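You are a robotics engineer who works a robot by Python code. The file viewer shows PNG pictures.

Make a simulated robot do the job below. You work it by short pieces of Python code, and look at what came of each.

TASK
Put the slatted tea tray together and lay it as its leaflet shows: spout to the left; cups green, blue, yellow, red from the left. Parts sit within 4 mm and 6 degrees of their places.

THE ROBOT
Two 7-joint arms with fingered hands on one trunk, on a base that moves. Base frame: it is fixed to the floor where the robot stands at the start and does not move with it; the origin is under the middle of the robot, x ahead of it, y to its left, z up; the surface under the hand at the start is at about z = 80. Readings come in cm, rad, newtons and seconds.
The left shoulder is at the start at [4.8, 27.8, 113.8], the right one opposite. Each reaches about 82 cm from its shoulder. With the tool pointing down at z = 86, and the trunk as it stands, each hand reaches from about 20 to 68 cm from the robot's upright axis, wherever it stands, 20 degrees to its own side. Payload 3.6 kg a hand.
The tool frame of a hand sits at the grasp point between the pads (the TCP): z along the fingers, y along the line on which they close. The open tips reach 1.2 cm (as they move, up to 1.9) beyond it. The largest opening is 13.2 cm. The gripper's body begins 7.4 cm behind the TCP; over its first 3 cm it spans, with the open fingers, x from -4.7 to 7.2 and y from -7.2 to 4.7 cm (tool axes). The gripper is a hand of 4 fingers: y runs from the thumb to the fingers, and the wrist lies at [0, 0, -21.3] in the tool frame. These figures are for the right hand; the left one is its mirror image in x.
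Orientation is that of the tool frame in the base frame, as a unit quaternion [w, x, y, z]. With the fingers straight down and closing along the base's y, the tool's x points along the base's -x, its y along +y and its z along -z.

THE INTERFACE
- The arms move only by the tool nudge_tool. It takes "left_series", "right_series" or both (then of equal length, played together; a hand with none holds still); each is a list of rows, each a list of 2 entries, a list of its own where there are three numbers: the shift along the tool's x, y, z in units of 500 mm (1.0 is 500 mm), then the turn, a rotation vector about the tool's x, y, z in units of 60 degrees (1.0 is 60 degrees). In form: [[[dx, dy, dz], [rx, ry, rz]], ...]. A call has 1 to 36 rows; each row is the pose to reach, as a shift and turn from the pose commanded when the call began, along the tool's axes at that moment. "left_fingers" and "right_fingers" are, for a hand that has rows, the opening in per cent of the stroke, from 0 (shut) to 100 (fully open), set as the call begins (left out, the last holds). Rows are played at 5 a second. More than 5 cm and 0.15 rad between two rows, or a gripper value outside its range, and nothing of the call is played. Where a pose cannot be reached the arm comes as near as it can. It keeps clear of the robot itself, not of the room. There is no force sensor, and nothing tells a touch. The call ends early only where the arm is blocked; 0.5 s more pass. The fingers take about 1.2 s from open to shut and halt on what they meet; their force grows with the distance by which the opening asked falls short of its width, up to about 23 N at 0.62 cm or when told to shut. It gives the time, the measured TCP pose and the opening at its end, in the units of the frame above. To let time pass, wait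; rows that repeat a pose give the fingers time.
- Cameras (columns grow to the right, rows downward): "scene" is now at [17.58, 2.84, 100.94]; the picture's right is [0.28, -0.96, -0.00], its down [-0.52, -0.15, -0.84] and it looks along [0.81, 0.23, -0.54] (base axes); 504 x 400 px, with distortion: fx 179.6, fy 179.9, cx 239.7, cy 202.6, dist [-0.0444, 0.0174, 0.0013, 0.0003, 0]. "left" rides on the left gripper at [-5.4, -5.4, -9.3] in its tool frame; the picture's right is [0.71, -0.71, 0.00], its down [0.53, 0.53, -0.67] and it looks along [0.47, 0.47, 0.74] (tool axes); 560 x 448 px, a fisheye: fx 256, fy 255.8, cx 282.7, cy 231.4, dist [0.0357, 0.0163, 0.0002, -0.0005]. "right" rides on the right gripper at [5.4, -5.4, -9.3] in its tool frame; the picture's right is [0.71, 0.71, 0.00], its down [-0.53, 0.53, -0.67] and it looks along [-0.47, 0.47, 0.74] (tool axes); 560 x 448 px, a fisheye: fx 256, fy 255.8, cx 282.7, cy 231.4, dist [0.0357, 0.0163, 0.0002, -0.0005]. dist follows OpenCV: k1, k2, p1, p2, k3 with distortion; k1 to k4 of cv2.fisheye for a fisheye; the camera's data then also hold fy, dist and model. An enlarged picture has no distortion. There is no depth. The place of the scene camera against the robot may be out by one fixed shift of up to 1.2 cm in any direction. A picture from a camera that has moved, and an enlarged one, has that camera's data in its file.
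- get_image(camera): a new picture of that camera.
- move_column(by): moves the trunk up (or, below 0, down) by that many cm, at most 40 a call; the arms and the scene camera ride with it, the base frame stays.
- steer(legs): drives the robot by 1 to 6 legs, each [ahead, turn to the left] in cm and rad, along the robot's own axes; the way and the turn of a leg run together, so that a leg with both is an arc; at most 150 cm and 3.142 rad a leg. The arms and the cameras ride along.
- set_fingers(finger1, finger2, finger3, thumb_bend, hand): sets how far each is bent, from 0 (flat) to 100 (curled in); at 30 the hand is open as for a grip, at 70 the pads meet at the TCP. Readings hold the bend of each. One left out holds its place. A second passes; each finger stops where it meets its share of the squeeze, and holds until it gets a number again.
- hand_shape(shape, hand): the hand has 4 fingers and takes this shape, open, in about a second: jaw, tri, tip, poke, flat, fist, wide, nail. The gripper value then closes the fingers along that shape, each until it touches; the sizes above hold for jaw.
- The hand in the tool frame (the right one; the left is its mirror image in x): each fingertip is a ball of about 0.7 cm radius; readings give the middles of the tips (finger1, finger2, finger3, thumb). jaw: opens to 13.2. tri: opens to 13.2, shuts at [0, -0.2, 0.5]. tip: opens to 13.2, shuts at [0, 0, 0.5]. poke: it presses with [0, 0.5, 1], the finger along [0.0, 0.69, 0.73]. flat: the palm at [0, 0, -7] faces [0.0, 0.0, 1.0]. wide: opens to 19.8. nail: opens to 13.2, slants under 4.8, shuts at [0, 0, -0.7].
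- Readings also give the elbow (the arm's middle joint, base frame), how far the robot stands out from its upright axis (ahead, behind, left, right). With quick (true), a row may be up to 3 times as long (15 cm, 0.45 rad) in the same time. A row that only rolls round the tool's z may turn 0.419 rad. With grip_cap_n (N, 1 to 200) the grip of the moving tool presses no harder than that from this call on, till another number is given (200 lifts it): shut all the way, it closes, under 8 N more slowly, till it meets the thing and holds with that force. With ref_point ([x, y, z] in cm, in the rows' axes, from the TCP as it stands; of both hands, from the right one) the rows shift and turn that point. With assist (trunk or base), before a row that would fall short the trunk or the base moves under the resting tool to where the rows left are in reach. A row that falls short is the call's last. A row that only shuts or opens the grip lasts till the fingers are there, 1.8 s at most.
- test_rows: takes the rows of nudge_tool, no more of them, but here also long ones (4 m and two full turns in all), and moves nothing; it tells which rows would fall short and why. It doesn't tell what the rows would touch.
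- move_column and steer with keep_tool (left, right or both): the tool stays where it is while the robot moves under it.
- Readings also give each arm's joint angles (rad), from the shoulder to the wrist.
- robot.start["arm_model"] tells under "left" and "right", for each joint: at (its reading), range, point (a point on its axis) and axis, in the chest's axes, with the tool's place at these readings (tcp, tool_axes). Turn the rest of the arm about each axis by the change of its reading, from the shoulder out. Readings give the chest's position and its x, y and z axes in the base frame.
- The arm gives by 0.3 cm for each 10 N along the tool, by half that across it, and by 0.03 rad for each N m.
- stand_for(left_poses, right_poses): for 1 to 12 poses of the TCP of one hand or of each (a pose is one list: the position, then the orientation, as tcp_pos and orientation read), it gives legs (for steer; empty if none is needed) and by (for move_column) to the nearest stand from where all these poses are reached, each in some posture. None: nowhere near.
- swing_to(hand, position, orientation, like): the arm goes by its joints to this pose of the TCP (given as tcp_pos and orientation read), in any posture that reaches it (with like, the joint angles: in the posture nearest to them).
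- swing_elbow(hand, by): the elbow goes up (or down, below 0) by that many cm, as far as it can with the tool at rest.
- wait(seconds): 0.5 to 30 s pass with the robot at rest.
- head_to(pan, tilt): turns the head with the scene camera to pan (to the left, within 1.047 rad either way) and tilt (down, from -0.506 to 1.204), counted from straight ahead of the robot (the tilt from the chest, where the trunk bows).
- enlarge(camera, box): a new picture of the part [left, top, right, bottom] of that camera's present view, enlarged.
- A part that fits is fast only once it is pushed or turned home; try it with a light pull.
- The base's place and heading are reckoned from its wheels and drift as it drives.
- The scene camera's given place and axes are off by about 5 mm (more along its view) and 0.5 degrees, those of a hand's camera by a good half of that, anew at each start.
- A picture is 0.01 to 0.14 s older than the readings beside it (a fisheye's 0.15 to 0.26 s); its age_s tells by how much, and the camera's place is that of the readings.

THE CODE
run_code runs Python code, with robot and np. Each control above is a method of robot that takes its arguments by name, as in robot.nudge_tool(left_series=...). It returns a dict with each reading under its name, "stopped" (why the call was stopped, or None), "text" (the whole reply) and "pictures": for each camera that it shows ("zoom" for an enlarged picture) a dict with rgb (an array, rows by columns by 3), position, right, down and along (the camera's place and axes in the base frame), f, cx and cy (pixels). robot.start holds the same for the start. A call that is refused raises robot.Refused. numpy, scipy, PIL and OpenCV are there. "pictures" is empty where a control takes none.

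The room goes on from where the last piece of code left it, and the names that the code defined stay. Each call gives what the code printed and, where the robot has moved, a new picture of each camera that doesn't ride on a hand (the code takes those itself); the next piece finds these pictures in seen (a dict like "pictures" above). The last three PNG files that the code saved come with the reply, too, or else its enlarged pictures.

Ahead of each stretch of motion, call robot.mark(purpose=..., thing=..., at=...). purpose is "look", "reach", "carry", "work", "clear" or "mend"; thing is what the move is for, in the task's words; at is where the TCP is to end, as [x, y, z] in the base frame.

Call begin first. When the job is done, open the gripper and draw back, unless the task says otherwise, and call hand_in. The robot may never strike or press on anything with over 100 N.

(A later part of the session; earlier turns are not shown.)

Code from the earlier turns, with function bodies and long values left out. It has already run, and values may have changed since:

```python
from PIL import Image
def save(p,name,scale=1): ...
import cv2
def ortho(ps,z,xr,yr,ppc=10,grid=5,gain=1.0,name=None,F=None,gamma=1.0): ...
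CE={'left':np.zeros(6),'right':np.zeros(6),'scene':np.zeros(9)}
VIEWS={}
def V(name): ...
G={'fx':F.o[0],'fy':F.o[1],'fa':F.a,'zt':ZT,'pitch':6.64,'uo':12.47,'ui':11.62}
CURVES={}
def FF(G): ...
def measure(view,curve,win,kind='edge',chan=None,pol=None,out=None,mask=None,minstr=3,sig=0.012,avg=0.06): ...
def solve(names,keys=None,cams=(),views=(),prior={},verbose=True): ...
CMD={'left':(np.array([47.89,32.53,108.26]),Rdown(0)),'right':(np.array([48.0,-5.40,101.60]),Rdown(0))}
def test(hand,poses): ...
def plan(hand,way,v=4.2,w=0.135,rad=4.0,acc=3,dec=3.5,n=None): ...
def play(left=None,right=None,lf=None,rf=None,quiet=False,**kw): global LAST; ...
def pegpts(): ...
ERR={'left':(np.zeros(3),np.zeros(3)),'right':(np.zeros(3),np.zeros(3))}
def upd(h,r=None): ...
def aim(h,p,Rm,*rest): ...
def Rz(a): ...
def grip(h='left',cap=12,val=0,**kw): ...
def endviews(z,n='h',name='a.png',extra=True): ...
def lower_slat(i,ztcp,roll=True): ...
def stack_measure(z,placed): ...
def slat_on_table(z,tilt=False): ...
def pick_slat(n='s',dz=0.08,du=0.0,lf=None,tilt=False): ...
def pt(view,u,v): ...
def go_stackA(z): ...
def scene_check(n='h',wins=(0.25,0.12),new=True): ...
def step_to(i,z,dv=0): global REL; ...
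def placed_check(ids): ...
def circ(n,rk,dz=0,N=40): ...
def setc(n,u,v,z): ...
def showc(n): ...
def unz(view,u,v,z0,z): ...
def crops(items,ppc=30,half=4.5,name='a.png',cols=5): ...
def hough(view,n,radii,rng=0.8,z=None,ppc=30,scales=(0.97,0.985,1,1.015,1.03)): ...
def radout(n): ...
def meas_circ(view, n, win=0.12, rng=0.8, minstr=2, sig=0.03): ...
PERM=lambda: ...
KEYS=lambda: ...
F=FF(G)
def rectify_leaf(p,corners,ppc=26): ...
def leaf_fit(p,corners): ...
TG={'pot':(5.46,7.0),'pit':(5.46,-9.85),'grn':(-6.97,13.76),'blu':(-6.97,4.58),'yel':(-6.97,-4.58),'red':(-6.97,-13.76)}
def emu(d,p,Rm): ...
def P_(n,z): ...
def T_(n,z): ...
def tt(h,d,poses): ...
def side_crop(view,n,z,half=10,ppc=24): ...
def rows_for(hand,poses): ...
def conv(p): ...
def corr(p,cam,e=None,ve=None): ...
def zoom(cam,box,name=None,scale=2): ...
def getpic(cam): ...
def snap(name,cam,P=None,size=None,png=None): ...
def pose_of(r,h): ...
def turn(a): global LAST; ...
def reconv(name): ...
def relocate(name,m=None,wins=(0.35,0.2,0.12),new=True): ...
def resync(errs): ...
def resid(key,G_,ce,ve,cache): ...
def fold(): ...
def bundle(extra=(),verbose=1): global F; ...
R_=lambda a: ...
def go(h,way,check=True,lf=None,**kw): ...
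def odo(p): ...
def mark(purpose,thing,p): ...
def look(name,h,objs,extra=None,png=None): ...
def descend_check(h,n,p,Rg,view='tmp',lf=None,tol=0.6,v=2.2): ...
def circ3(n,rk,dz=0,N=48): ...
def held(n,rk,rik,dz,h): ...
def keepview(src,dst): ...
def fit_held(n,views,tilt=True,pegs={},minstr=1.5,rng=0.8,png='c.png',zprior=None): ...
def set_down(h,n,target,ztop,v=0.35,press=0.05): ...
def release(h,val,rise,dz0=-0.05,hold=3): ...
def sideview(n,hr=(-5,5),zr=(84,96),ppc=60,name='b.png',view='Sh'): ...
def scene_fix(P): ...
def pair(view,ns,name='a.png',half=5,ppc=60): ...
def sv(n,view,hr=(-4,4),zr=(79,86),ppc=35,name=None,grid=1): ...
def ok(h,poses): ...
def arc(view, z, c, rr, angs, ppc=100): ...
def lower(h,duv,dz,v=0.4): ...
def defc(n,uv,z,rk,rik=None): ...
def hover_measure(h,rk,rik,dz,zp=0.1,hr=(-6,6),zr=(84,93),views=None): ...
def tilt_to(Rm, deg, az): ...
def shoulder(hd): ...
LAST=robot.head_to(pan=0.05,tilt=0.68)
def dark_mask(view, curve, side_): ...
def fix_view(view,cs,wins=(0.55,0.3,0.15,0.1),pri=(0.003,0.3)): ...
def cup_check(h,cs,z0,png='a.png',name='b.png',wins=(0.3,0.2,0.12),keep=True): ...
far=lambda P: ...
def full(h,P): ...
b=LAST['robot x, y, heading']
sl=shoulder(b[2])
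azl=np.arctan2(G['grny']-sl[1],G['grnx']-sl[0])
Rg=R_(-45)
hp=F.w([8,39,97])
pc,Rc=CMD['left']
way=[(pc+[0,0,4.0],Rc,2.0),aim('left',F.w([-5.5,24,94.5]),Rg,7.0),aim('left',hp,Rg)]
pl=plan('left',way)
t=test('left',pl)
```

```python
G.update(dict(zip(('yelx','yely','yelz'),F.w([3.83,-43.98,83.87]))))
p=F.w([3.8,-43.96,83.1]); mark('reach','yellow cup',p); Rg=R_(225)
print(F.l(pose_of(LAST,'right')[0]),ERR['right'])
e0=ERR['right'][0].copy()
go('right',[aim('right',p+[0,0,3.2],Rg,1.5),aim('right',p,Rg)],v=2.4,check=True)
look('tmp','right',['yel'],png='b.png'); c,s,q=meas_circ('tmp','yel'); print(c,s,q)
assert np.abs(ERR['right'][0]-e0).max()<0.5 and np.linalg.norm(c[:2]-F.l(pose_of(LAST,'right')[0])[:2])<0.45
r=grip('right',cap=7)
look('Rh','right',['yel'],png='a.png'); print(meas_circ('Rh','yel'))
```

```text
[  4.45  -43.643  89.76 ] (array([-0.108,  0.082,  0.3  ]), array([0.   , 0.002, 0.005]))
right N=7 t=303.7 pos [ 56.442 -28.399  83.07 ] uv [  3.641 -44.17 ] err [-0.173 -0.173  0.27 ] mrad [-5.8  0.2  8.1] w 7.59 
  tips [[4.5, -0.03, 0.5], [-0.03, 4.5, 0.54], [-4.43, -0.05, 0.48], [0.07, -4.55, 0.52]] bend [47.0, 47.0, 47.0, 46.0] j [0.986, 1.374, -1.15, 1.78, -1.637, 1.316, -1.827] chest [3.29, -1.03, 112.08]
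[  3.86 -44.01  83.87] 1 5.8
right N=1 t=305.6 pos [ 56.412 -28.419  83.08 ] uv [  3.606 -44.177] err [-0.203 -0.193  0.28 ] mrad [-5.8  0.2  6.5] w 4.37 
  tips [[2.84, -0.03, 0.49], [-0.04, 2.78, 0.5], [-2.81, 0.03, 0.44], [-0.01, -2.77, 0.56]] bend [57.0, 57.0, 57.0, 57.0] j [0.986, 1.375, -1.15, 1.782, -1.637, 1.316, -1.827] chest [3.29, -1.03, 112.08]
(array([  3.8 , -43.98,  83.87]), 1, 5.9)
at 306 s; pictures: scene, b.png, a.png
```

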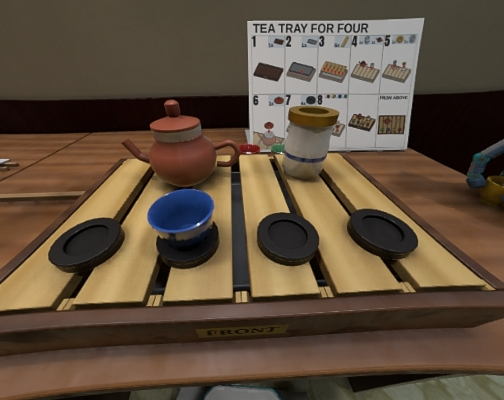

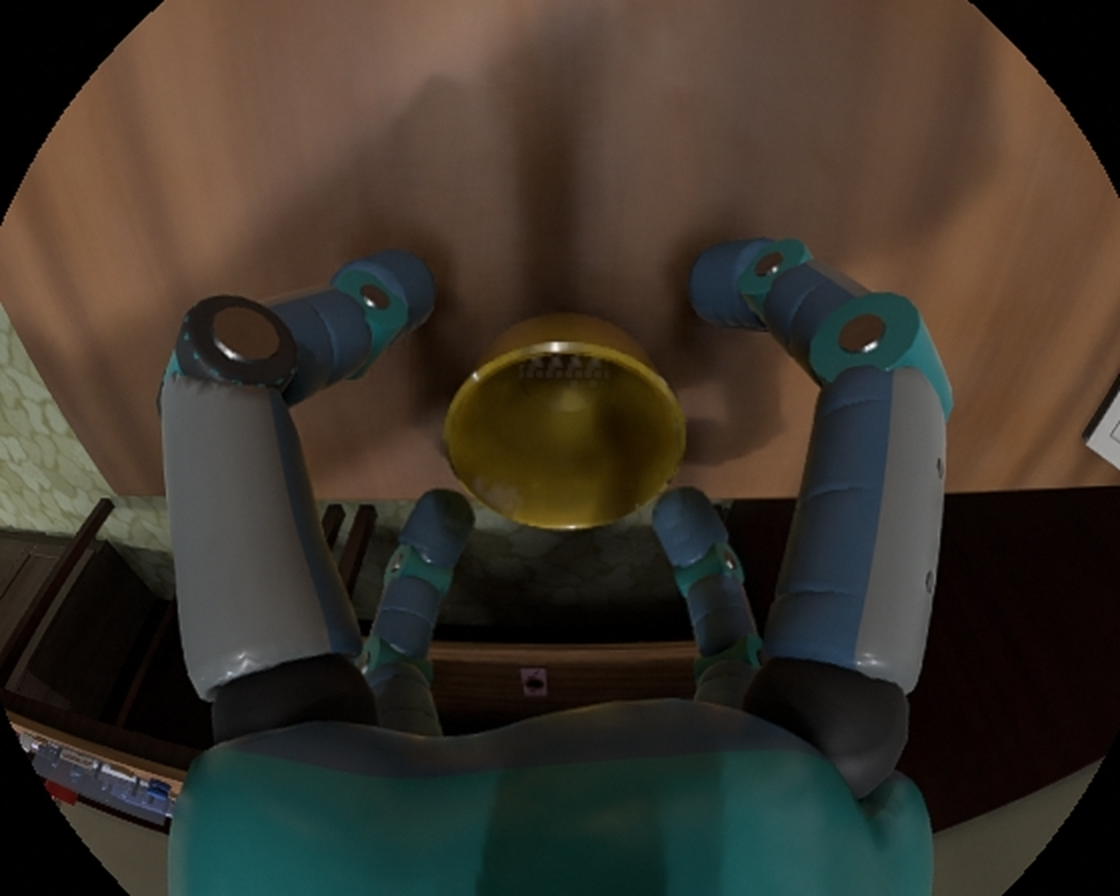

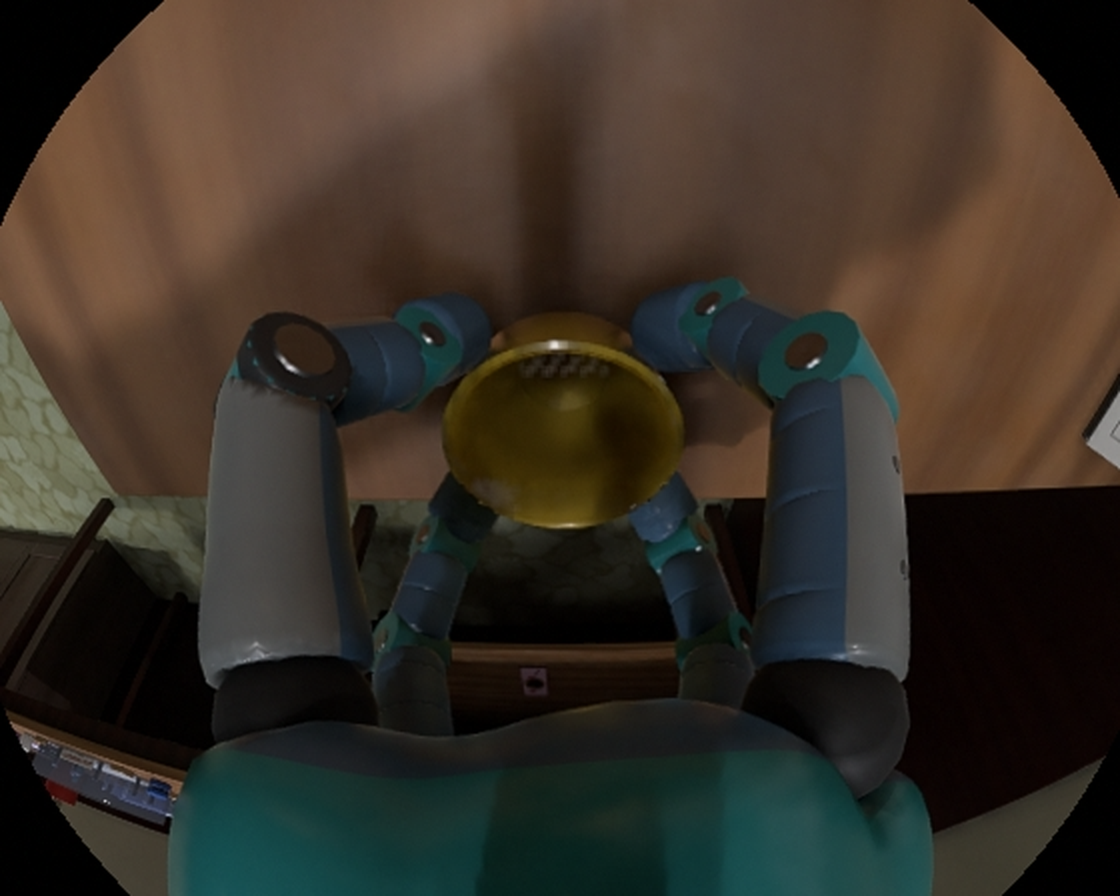

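```python
def cup_hover(h,cs,dz,zr=(84,94)):
    view=h[0].upper()+'h'; held('q','cupR',None,dz,h); z0=G['qz']
    look(view,h,['q']+cs,pegpts()); VIEWS[view]['ve']=np.zeros(6)
    fix_view(view,cs,wins=(0.45,0.3,0.2,0.12)); scene_fix(CURVES['q'](G)[0])
    crops([(view,c) for c in cs],ppc=35,cols=len(cs),name='c.png')
    fit_held('q',[view],tilt=False,zprior=(z0,0.2),png=None)
    fit_held('q',[view,'Sh'],tilt=False,zprior=(G['qz'],0.2),png='a.png',rng=0.4)
    sv('q','Sh',hr=(-6,6),zr=zr,ppc=60,name='b.png')
    print('obj - tcp',np.round(F.l([G['qx'],G['qy'],G['qz']])-F.l(pose_of(LAST,h)[0]),2))
mark('carry','yellow cup',T_('yel',89.6))
Rg=R_(225); ERR['right']=(np.array([-0.2,-0.15,0.38]),np.array([0.0,0.002,0.003]))
pc,Rc=CMD['right']; t_=np.array([-7.03,-4.54])-[0.15,0.05]
way=[(pc+[0,0,8.5],Rc,4.0),aim('right',F.w([-6.5,-19,91.8]),Rg,8.0),aim('right',F.w([*t_,91.8]),Rg,1.2),aim('right',F.w([*t_,90.7]),Rg)]
pl=plan('right',way); print(np.array([F.l(q[0]) for q in pl]).round(1))
t=test('right',pl); assert t.startswith('every'),t
r=play(right=pl); upd('right')
cup_hover('right',['c3','c4'],0.75)
```

```text
[[  3.9 -44.1  83.5]
 [  3.9 -44.1  85.6]
 [  3.8 -43.8  89.1]
 [  2.6 -40.8  91.3]
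 [  1.  -37.   91.3]
 [ -0.6 -33.1  91.4]
 [ -2.1 -29.2  91.4]
 [ -3.7 -25.3  91.4]
 [ -5.  -21.4  91.4]
 [ -5.9 -17.3  91.4]
 [ -6.5 -13.2  91.4]
 [ -6.7  -9.2  91.4]
 [ -6.9  -6.2  91.4]
 [ -6.9  -4.6  90.9]
 [ -6.9  -4.5  90.3]]
right N=15 t=308.9 pos [30.986  3.935 90.6  ] uv [-7.286 -4.494] err [-0.334 -0.103  0.28 ] mrad [-0.   2.   4.6] w 4.46 
  tips [[2.84, -0.03, 0.49], [-0.04, 2.78, 0.5], [-2.81, 0.03, 0.44], [-0.01, -2.77, 0.56]] bend [57.0, 57.0, 57.0, 56.0] j [1.452, 0.482, -1.237, 2.129, -1.649, 1.628, -0.541] chest [3.28, -1.17, 111.97]

Rh/c3_i:13,0.031 Rh/c3:17,0.026 Rh/c4_i:35,0.021 Rh/c4:33,0.021 Rh/groove:6,0.005 Rh/pegi:4,0.002 Rh/pego:4,0.004
Rh ve [-0.002 -0.     0.002  0.032  0.189 -0.321] pegs [0 1 0 0 0 0 0 1 0 0]
[(array([-7.08, -4.84, 91.61]), 1.03, 5.1)]
qx=31.342(0.011) qy=3.622(0.016) qz=91.528(0.020)
Rh/q:47,0.020
q base [31.342  3.622 91.528] uv [-7.078 -4.922]
[(array([-7.11, -4.54, 91.78]), 1.03, 5.9), (array([-7.37, -4.55, 91.65]), 1.015, 3.7)]
qx=31.131(0.008) qy=3.830(0.008) qz=91.616(0.009)
Rh/q:48,0.030 Sh/q:33,0.047
q base [31.131  3.83  91.616] uv [-7.193 -4.648]
obj - tcp [ 0.09 -0.15  1.02]
at 309 s; pictures: scene, c.png, a.png, b.png
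```

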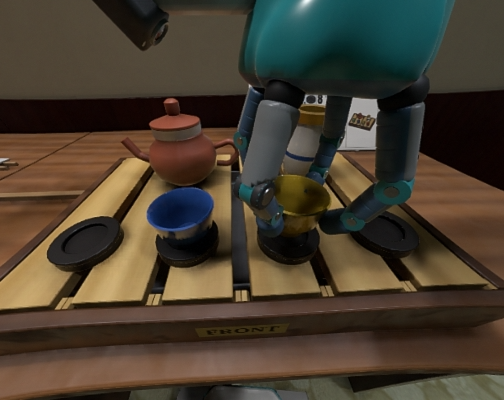

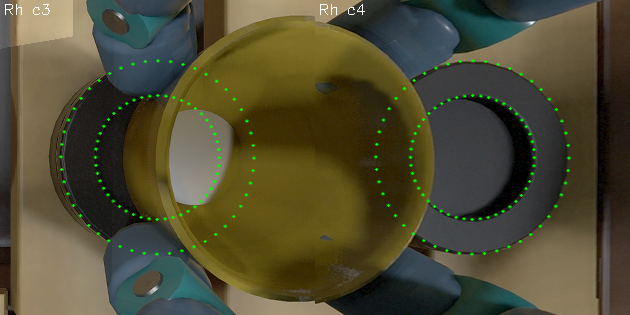

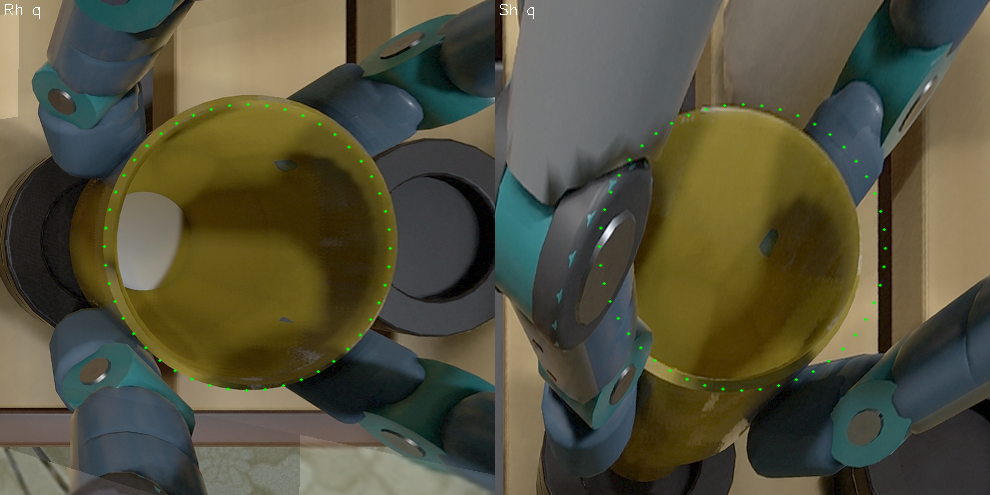

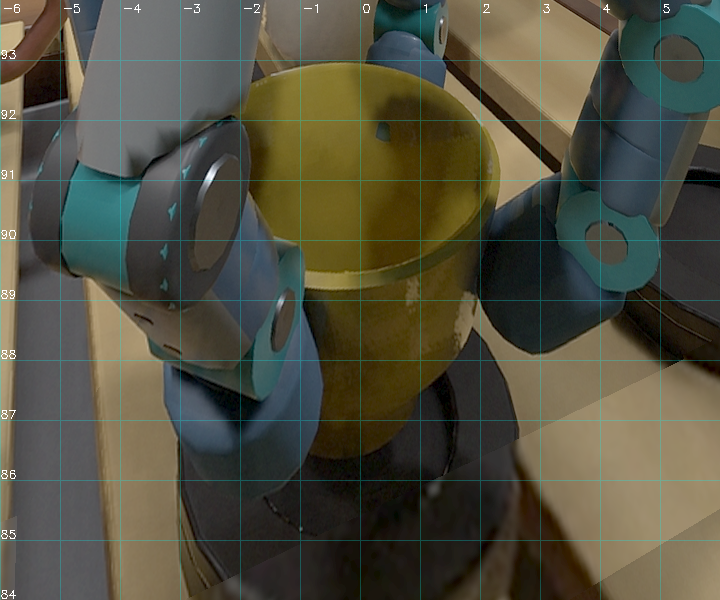

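```python
save(VIEWS['Rh']['full'],'b.png',2)
print(F.l(V('Rh')[0]['position']),F.l(pose_of(LAST,'right')[0]),VIEWS['Sh']['ve'],F.l(V('Sh')[0]['position']))
ims=[]
for v in('Rh','Sh'):
    row=[]
    for z in(91.0,91.3,91.6):
        a=ortho(V(v),z,(-11,-3),(-8.5,-0.5),50,grid=1,F=F,gamma=0.6); cv2.putText(a,'%s %.1f'%(v,z),(20,390),0,0.6,(255,255,255),1); row.append(a)
    ims.append(np.hstack(row))
Image.fromarray(np.vstack(ims)).save('a.png')
crops([('Sh',c) for c in('c1','Cb','c3','c4')],ppc=33,cols=4,name='c.png')
```

```text
[ -7.051   2.574 100.158] [-7.286 -4.494 90.6  ] [-0.    -0.     0.     0.005  0.009  0.004] [-17.843   0.271  99.489]
at 309 s; pictures: b.png, a.png, c.png
```

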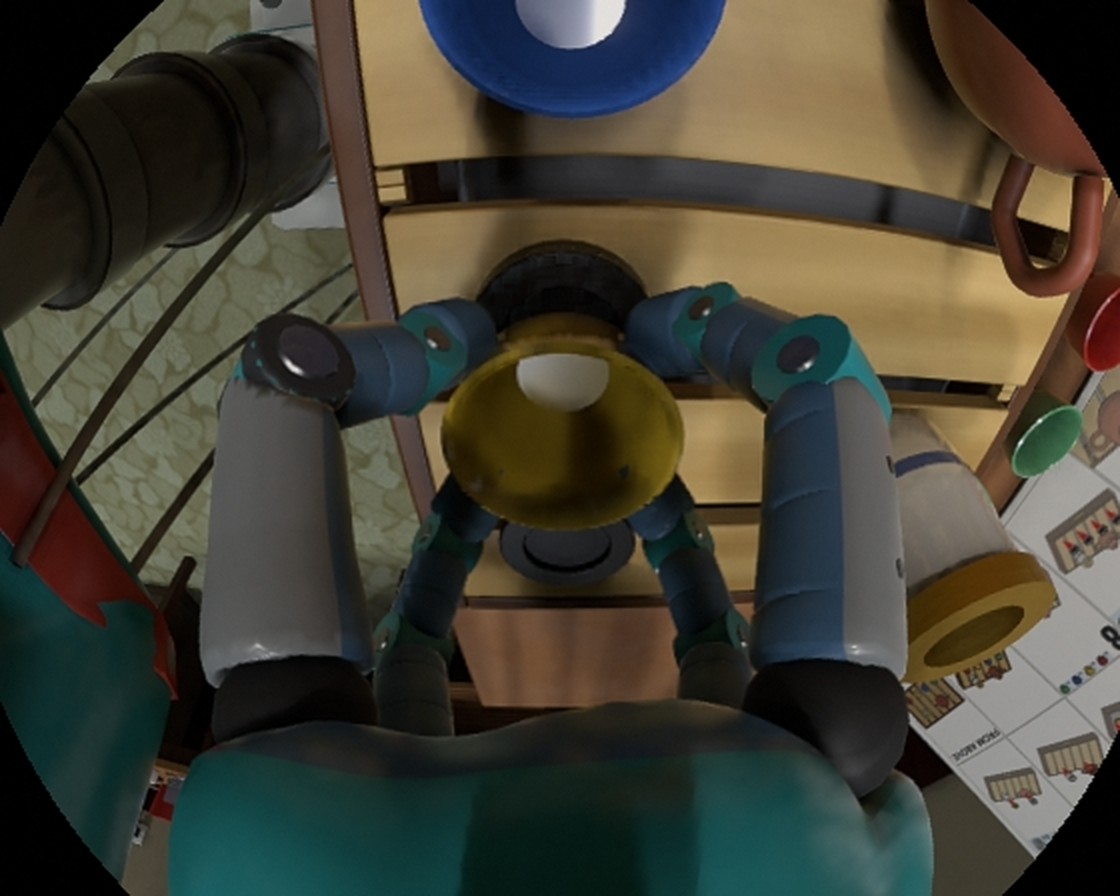

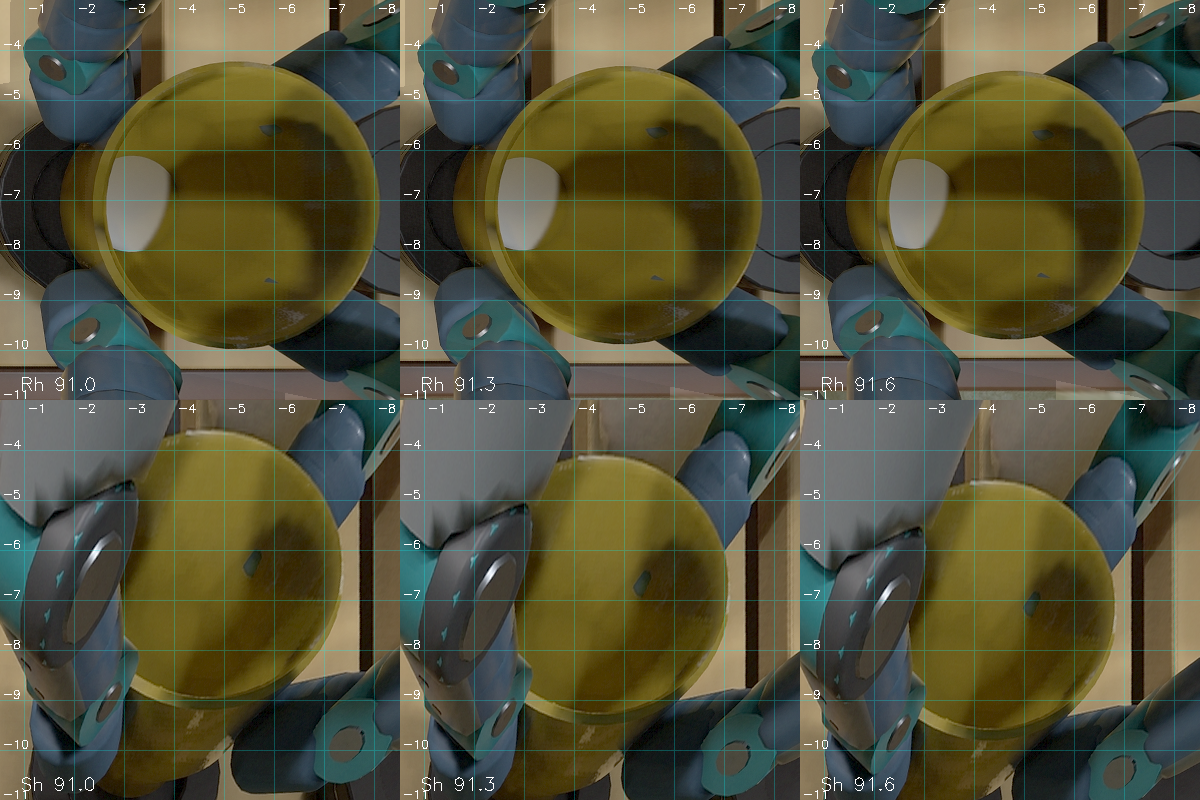

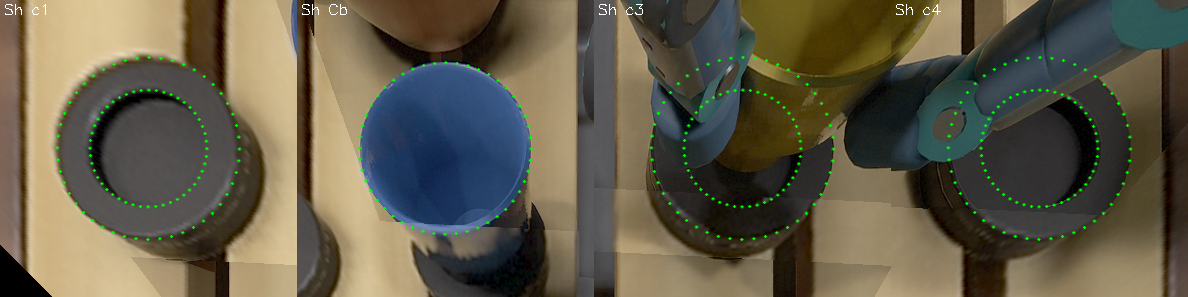

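```python
ve=VIEWS['Rh']['ve'].copy()
look('Rh','right',['q','c3','c4','Cb','pit'],pegpts()); VIEWS['Rh']['ve']=ve
crops([('Rh',c) for c in('Cb','c3','c4')],ppc=48,cols=3,name='a.png')
im=ortho(V('Rh'),85.55,(-15,15),(-22,8),36,grid=0,F=F,gamma=0.7).copy()
for q in F.l(pegpts()): cv2.circle(im,(int(((8-q[1])*36-0.5)*8),int(((15-q[0])*36-0.5)*8)),12,(0,255,0),-1,cv2.LINE_AA,3)
Image.fromarray(im).save('b.png')
```

```text
at 309 s; pictures: a.png, b.png
```

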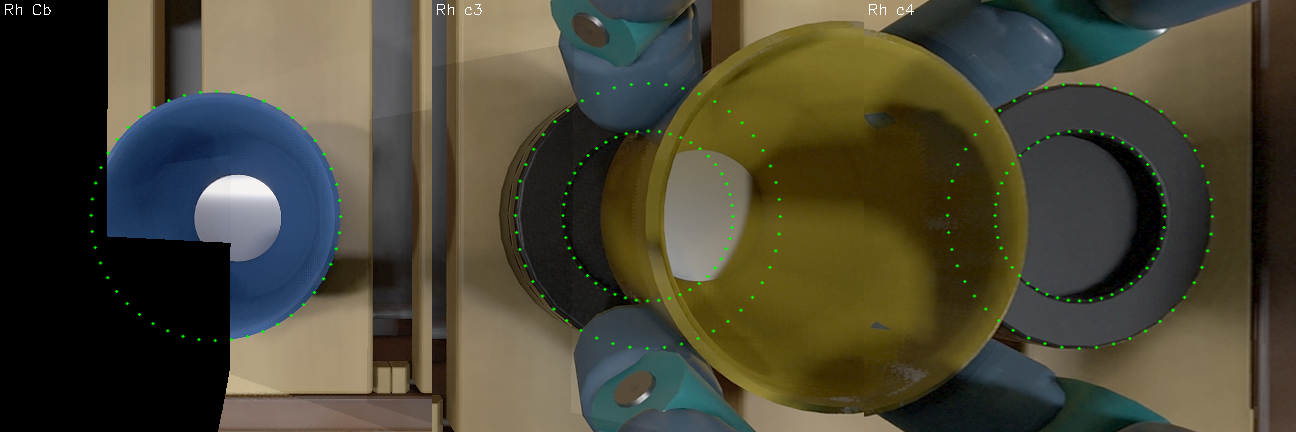

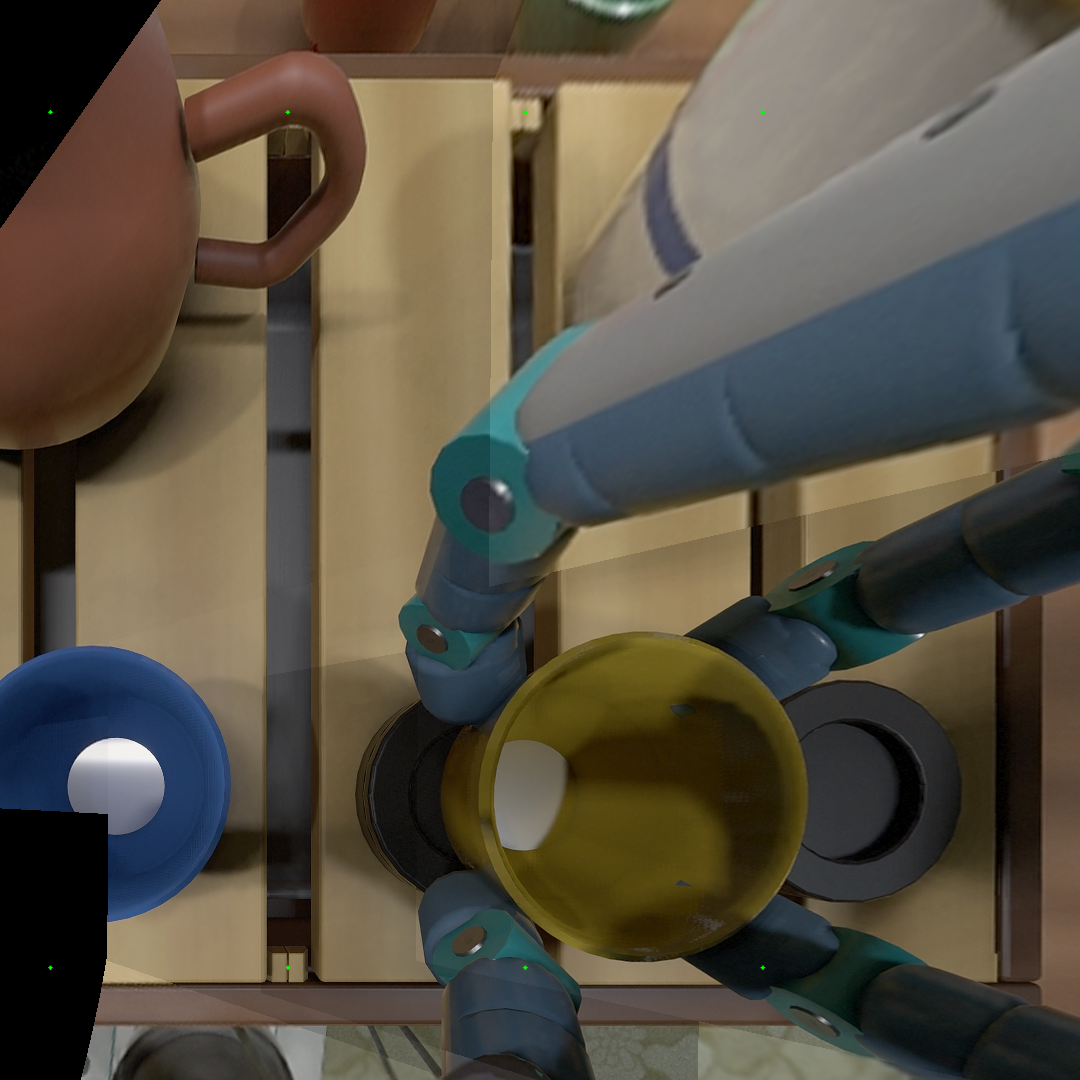

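```python
G.update(dict(zip(('qx','qy','qz'),F.w([-7.15,-4.3,91.6]))))
scene_fix(np.vstack([CURVES['q'](G)[0],CURVES['Cb'](G)[0],CURVES['c3'](G)[0]]))
print(CE, VIEWS['Sh']['ve'])
for v in('Sh','Rh'):
    p=V(v); print(v,len(p),[ (np.round(F.l(q['position']),2).tolist(),round(q['age_s'],3)) for q in p[:2]+p[-1:]])
a=ortho(V('Sh'),91.6,(-11,-3),(-8.5,-0.5),70,grid=1,F=F,gamma=0.6); b=ortho(V('Rh'),91.6,(-11,-3),(-8.5,-0.5),70,grid=1,F=F,gamma=0.6)
Image.fromarray(np.hstack([a,b])).save('a.png')
p=getpic('scene'); z=zoom('scene',[215,140,375,275],'b.png',2)
```

```text
{'left': array([ 0.   ,  0.001,  0.005, -0.149,  0.147, -0.02 ]), 'right': array([ 0.001, -0.001,  0.006,  0.16 ,  0.298,  0.544]), 'scene': array([-0.002, -0.008,  0.003, -0.339, -0.128,  0.047,  0.483, -0.43 , -0.031])} [-0.    -0.     0.     0.004  0.007  0.005]
Sh 8 [([-17.84, 0.27, 99.49], 0.042), ([-17.84, 0.27, 99.49], 0.042), ([-17.84, 0.27, 99.49], 0.042)]
Rh 7 [([-7.05, 2.57, 100.16], 0.237), ([-7.05, 2.57, 100.16], 0.237), ([-7.05, 2.57, 100.16], 0.237)]
at 309 s; pictures: a.png, b.png
```

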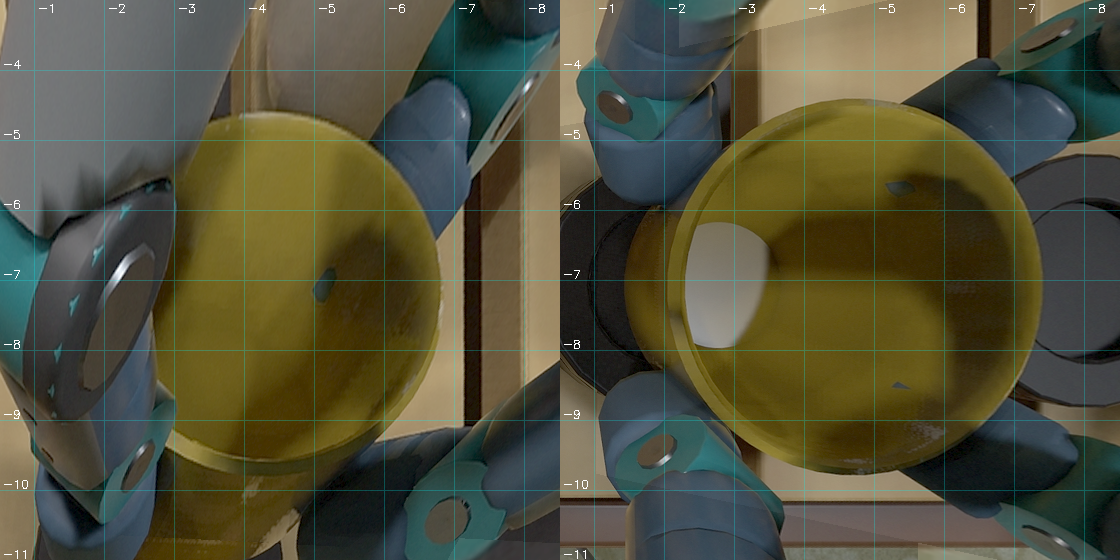

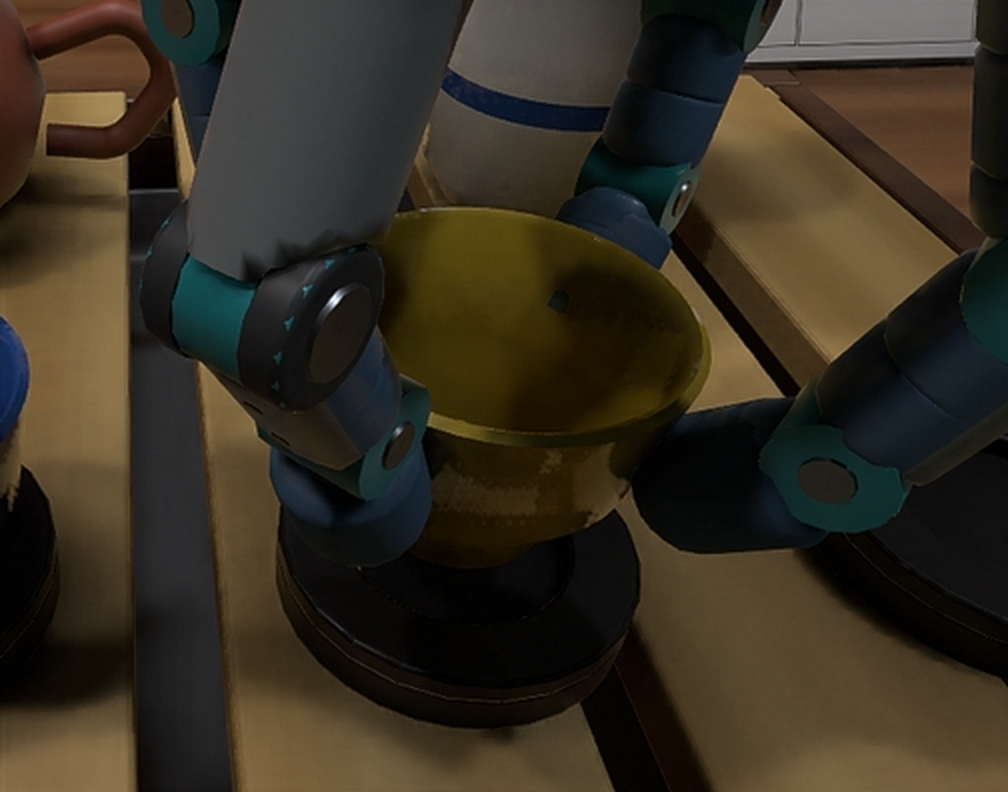

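```python
G.update(dict(zip(('qx','qy','qz'),F.w([-7.13,-4.25,91.55]))))
lower('right',(0.1,-0.27),1.2)
VIEWS['Rh']['ve']=np.zeros(6)
scene_fix(CURVES['q'](G)[0]); fit_held('q',['Sh'],tilt=False,zprior=(90.38,0.03),png=None,rng=0.5)
cup_check('right',['c3','c4'],G['qz'],keep=False)
```

```text
right N=7 t=310.8 pos [31.286  3.795 89.52 ] uv [-7.064 -4.74 ] err [-0.231 -0.033  0.4  ] mrad [1.7 3.1 4.6] w 4.41 
  tips [[2.84, -0.03, 0.49], [-0.04, 2.78, 0.5], [-2.81, 0.03, 0.44], [-0.01, -2.77, 0.56]] bend [57.0, 57.0, 57.0, 56.0] j [1.429, 0.49, -1.258, 2.131, -1.681, 1.614, -0.552] chest [3.27, -1.16, 111.97]
q base [31.334  4.081 90.47 ] uv [-6.908 -4.496]
[(array([-6.91, -4.67, 90.33]), 0.985, 3.9)]
qx=31.370(0.032) qy=3.917(0.013) qz=90.352(0.024)
Sh/q:32,0.007
q base [31.37   3.917 90.352] uv [-6.939 -4.661]

Rh/c3_i:14,0.022 Rh/c3:13,0.036 Rh/c4_i:48,0.029 Rh/c4:37,0.023 Rh/groove:9,0.002 Rh/pegi:6,0.005 Rh/pego:6,0.006
Rh ve [ 0.002  0.002  0.003  0.144 -0.151 -0.096] pegs [0 1 1 0 0 0 0 1 0 0]
[(array([-6.97, -4.59, 90.35]), 1, 5.8), (array([-6.46, -4.88, 90.07]), 0.97, 4.1)]
qx=31.348(0.008) qy=3.945(0.008) qz=90.346(0.010)
Rh/q:48,0.016 Sh/q:32,0.026
q base [31.348  3.945 90.346] uv [-6.948 -4.626]
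at 311 s; pictures: scene, a.png, b.png
```

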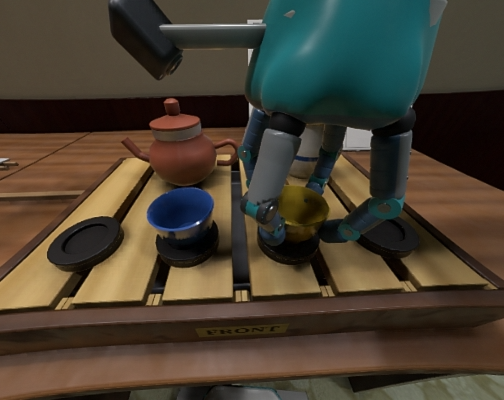

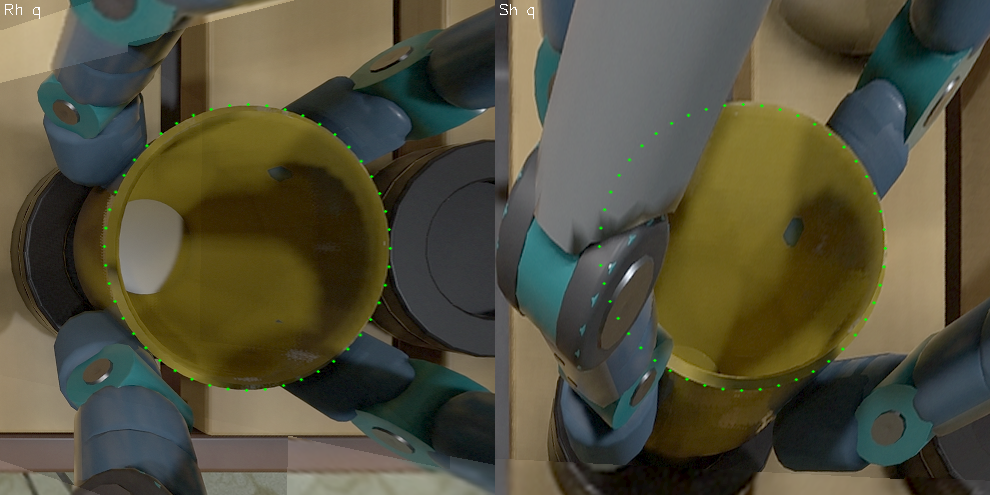

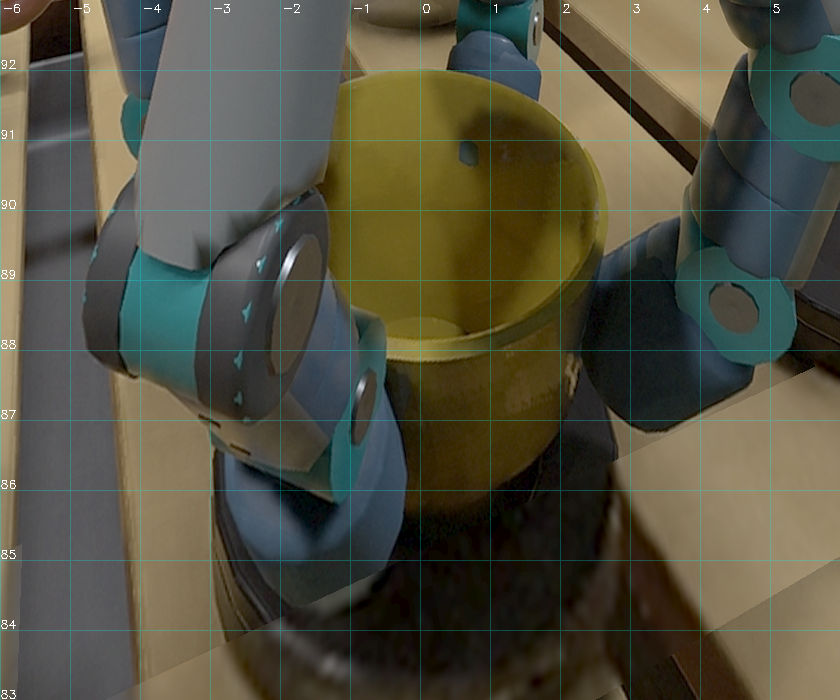

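```python
Rg=R_(225); p=pose_of(LAST,'right')[0]; mark('clear','yellow cup',p+[0,0,8])
pc,Rc=CMD['right']; ERR['right']=(np.array([-0.1,-0.05,0.25]),np.array([0.003,0.005,0.003]))
way=[(pc+[0,0,8.6],Rc,4.0),aim('right',P_('red',97.5),Rg,5.0),aim('right',P_('red',87.3),Rg)]
pl=plan('right',way); print(np.array([F.l(q[0]) for q in pl]).round(1))
t=test('right',pl+[aim('right',P_('red',83.1),Rg)]); assert t.startswith('every'),t
release('right',56,0,0.05)
mark('reach','red cup',P_('red',83.1))
r=play(right=pl+[pl[-1]]); upd('right')
defc('Cy',TG['yel'],90.37,'cupR')
scene_fix(CURVES['Cy'](G)[0]); fit_held('Cy',['Sh'],tilt=False,zprior=(90.37,0.03),png='b.png')
look('Rh','right',['red','grn'],png='a.png'); print(meas_circ('Rh','red'),meas_circ('Rh','grn')); showc('red'); showc('grn')
```

```text
[[-6.8 -4.8 89.8]
 [-6.8 -4.8 91.8]
 [-6.7 -4.8 95.1]
 [-3.9 -4.6 97.6]
 [ 0.1 -4.4 97.6]
 [ 4.  -4.2 97.5]
 [ 8.  -4.  97.5]
 [12.  -3.8 97.4]
 [16.  -3.6 97.3]
 [19.5 -3.4 95.8]
 [20.5 -3.3 92.1]
 [20.5 -3.3 89.3]
 [20.5 -3.3 87.6]
 [20.5 -3.3 87. ]]
right N=15 t=315.8 pos [55.652 15.782 87.39 ] uv [20.044 -3.139] err [-0.498 -0.007  0.34 ] mrad [4.7 6.1 6.3] w 7.33 
  tips [[4.29, 0.01, 0.51], [0.04, 4.32, 0.53], [-4.21, 0.08, 0.42], [-0.08, -4.3, 0.54]] bend [48.0, 48.0, 48.0, 47.0] j [1.569, 0.105, -1.258, 0.661, -1.649, 1.506, -1.606] chest [3.29, -1.15, 111.97]
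[(array([-6.97, -4.65, 90.37]), 1, 5.7)]
Cyx=31.375(0.023) Cyy=3.924(0.008) Cyz=90.339(0.018)
Sh/Cy:48,0.004
Cy base [31.375  3.924 90.339] uv [-6.931 -4.655]
(array([20.16, -3.86, 83.48]), 0.97, 5.2) (array([ 19.7 , -11.01,  83.87]), 1, 5.7)
red base [56.05  15.739 83.875] uv [20.394 -3.333]
grn base [58.443  8.701 83.875] uv [ 19.871 -10.748]
at 316 s; pictures: scene, b.png, a.png
```

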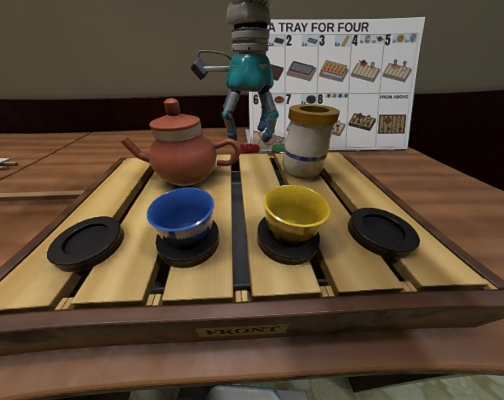

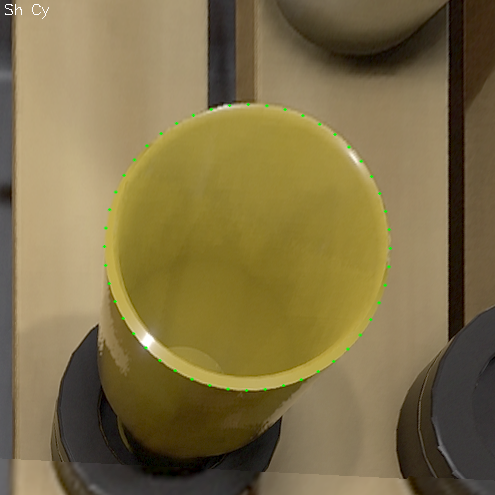

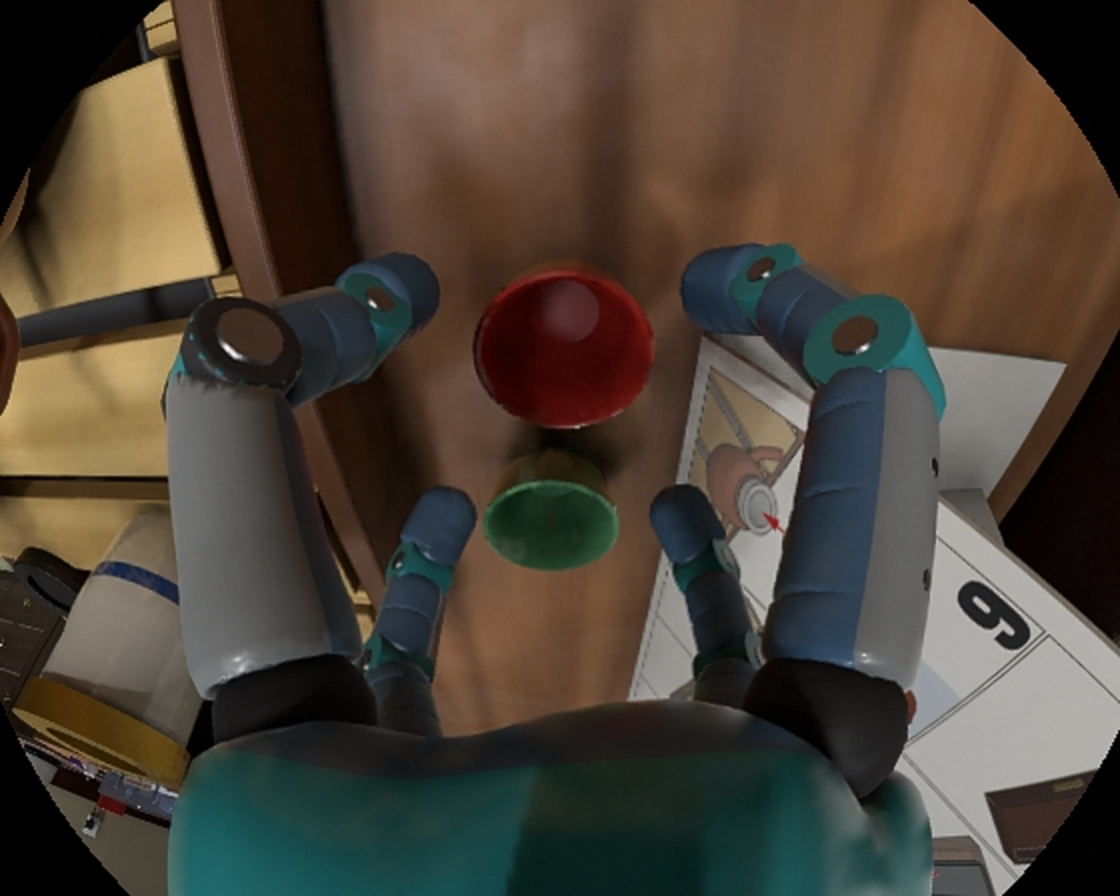

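```python
G.update(dict(zip(('redx','redy','redz'),F.w([20.2,-3.6,83.87]))))
p=F.w([20.12,-3.55,83.1]); mark('reach','red cup',p); Rg=R_(225)
e0=ERR['right'][0].copy()
go('right',[aim('right',p+[0,0,2.6],Rg,1.0),aim('right',p,Rg)],v=2.2,check=True)
look('tmp','right',['red'],png='b.png'); c,s,q=meas_circ('tmp','red'); print(c,s,q)
assert np.abs(ERR['right'][0]-e0).max()<0.5 and np.linalg.norm(c[:2]-F.l(pose_of(LAST,'right')[0])[:2])<0.45
r=grip('right',cap=7)
look('Rh','right',['red'],png='a.png'); print(meas_circ('Rh','red'))
```

```text
right N=6 t=317.2 pos [56.021 15.191 83.08 ] uv [20.156 -3.827] err [-0.358 -0.248  0.32 ] mrad [0.2 5.6 7.8] w 7.33 
  tips [[4.29, 0.01, 0.51], [0.04, 4.32, 0.53], [-4.21, 0.08, 0.42], [-0.08, -4.3, 0.54]] bend [48.0, 48.0, 48.0, 47.0] j [1.511, 0.056, -1.292, 0.581, -1.674, 1.44, -1.649] chest [3.29, -1.15, 111.97]
[20.2  -3.44 83.61] 0.97 5.4
right N=1 t=318.9 pos [56.031 15.191 83.1  ] uv [20.165 -3.831] err [-0.348 -0.248  0.34 ] mrad [0.2 5.6 7.8] w 4.44 
  tips [[2.92, 0.03, 0.52], [-0.05, 2.63, 0.49], [-2.74, -0.06, 0.53], [0.06, -2.87, 0.46]] bend [56.0, 57.0, 57.0, 56.0] j [1.511, 0.056, -1.293, 0.581, -1.674, 1.442, -1.649] chest [3.29, -1.15, 111.97]
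(array([20.2 , -3.57, 83.74]), 0.985, 5.3)
at 319 s; pictures: scene, b.png, a.png
```

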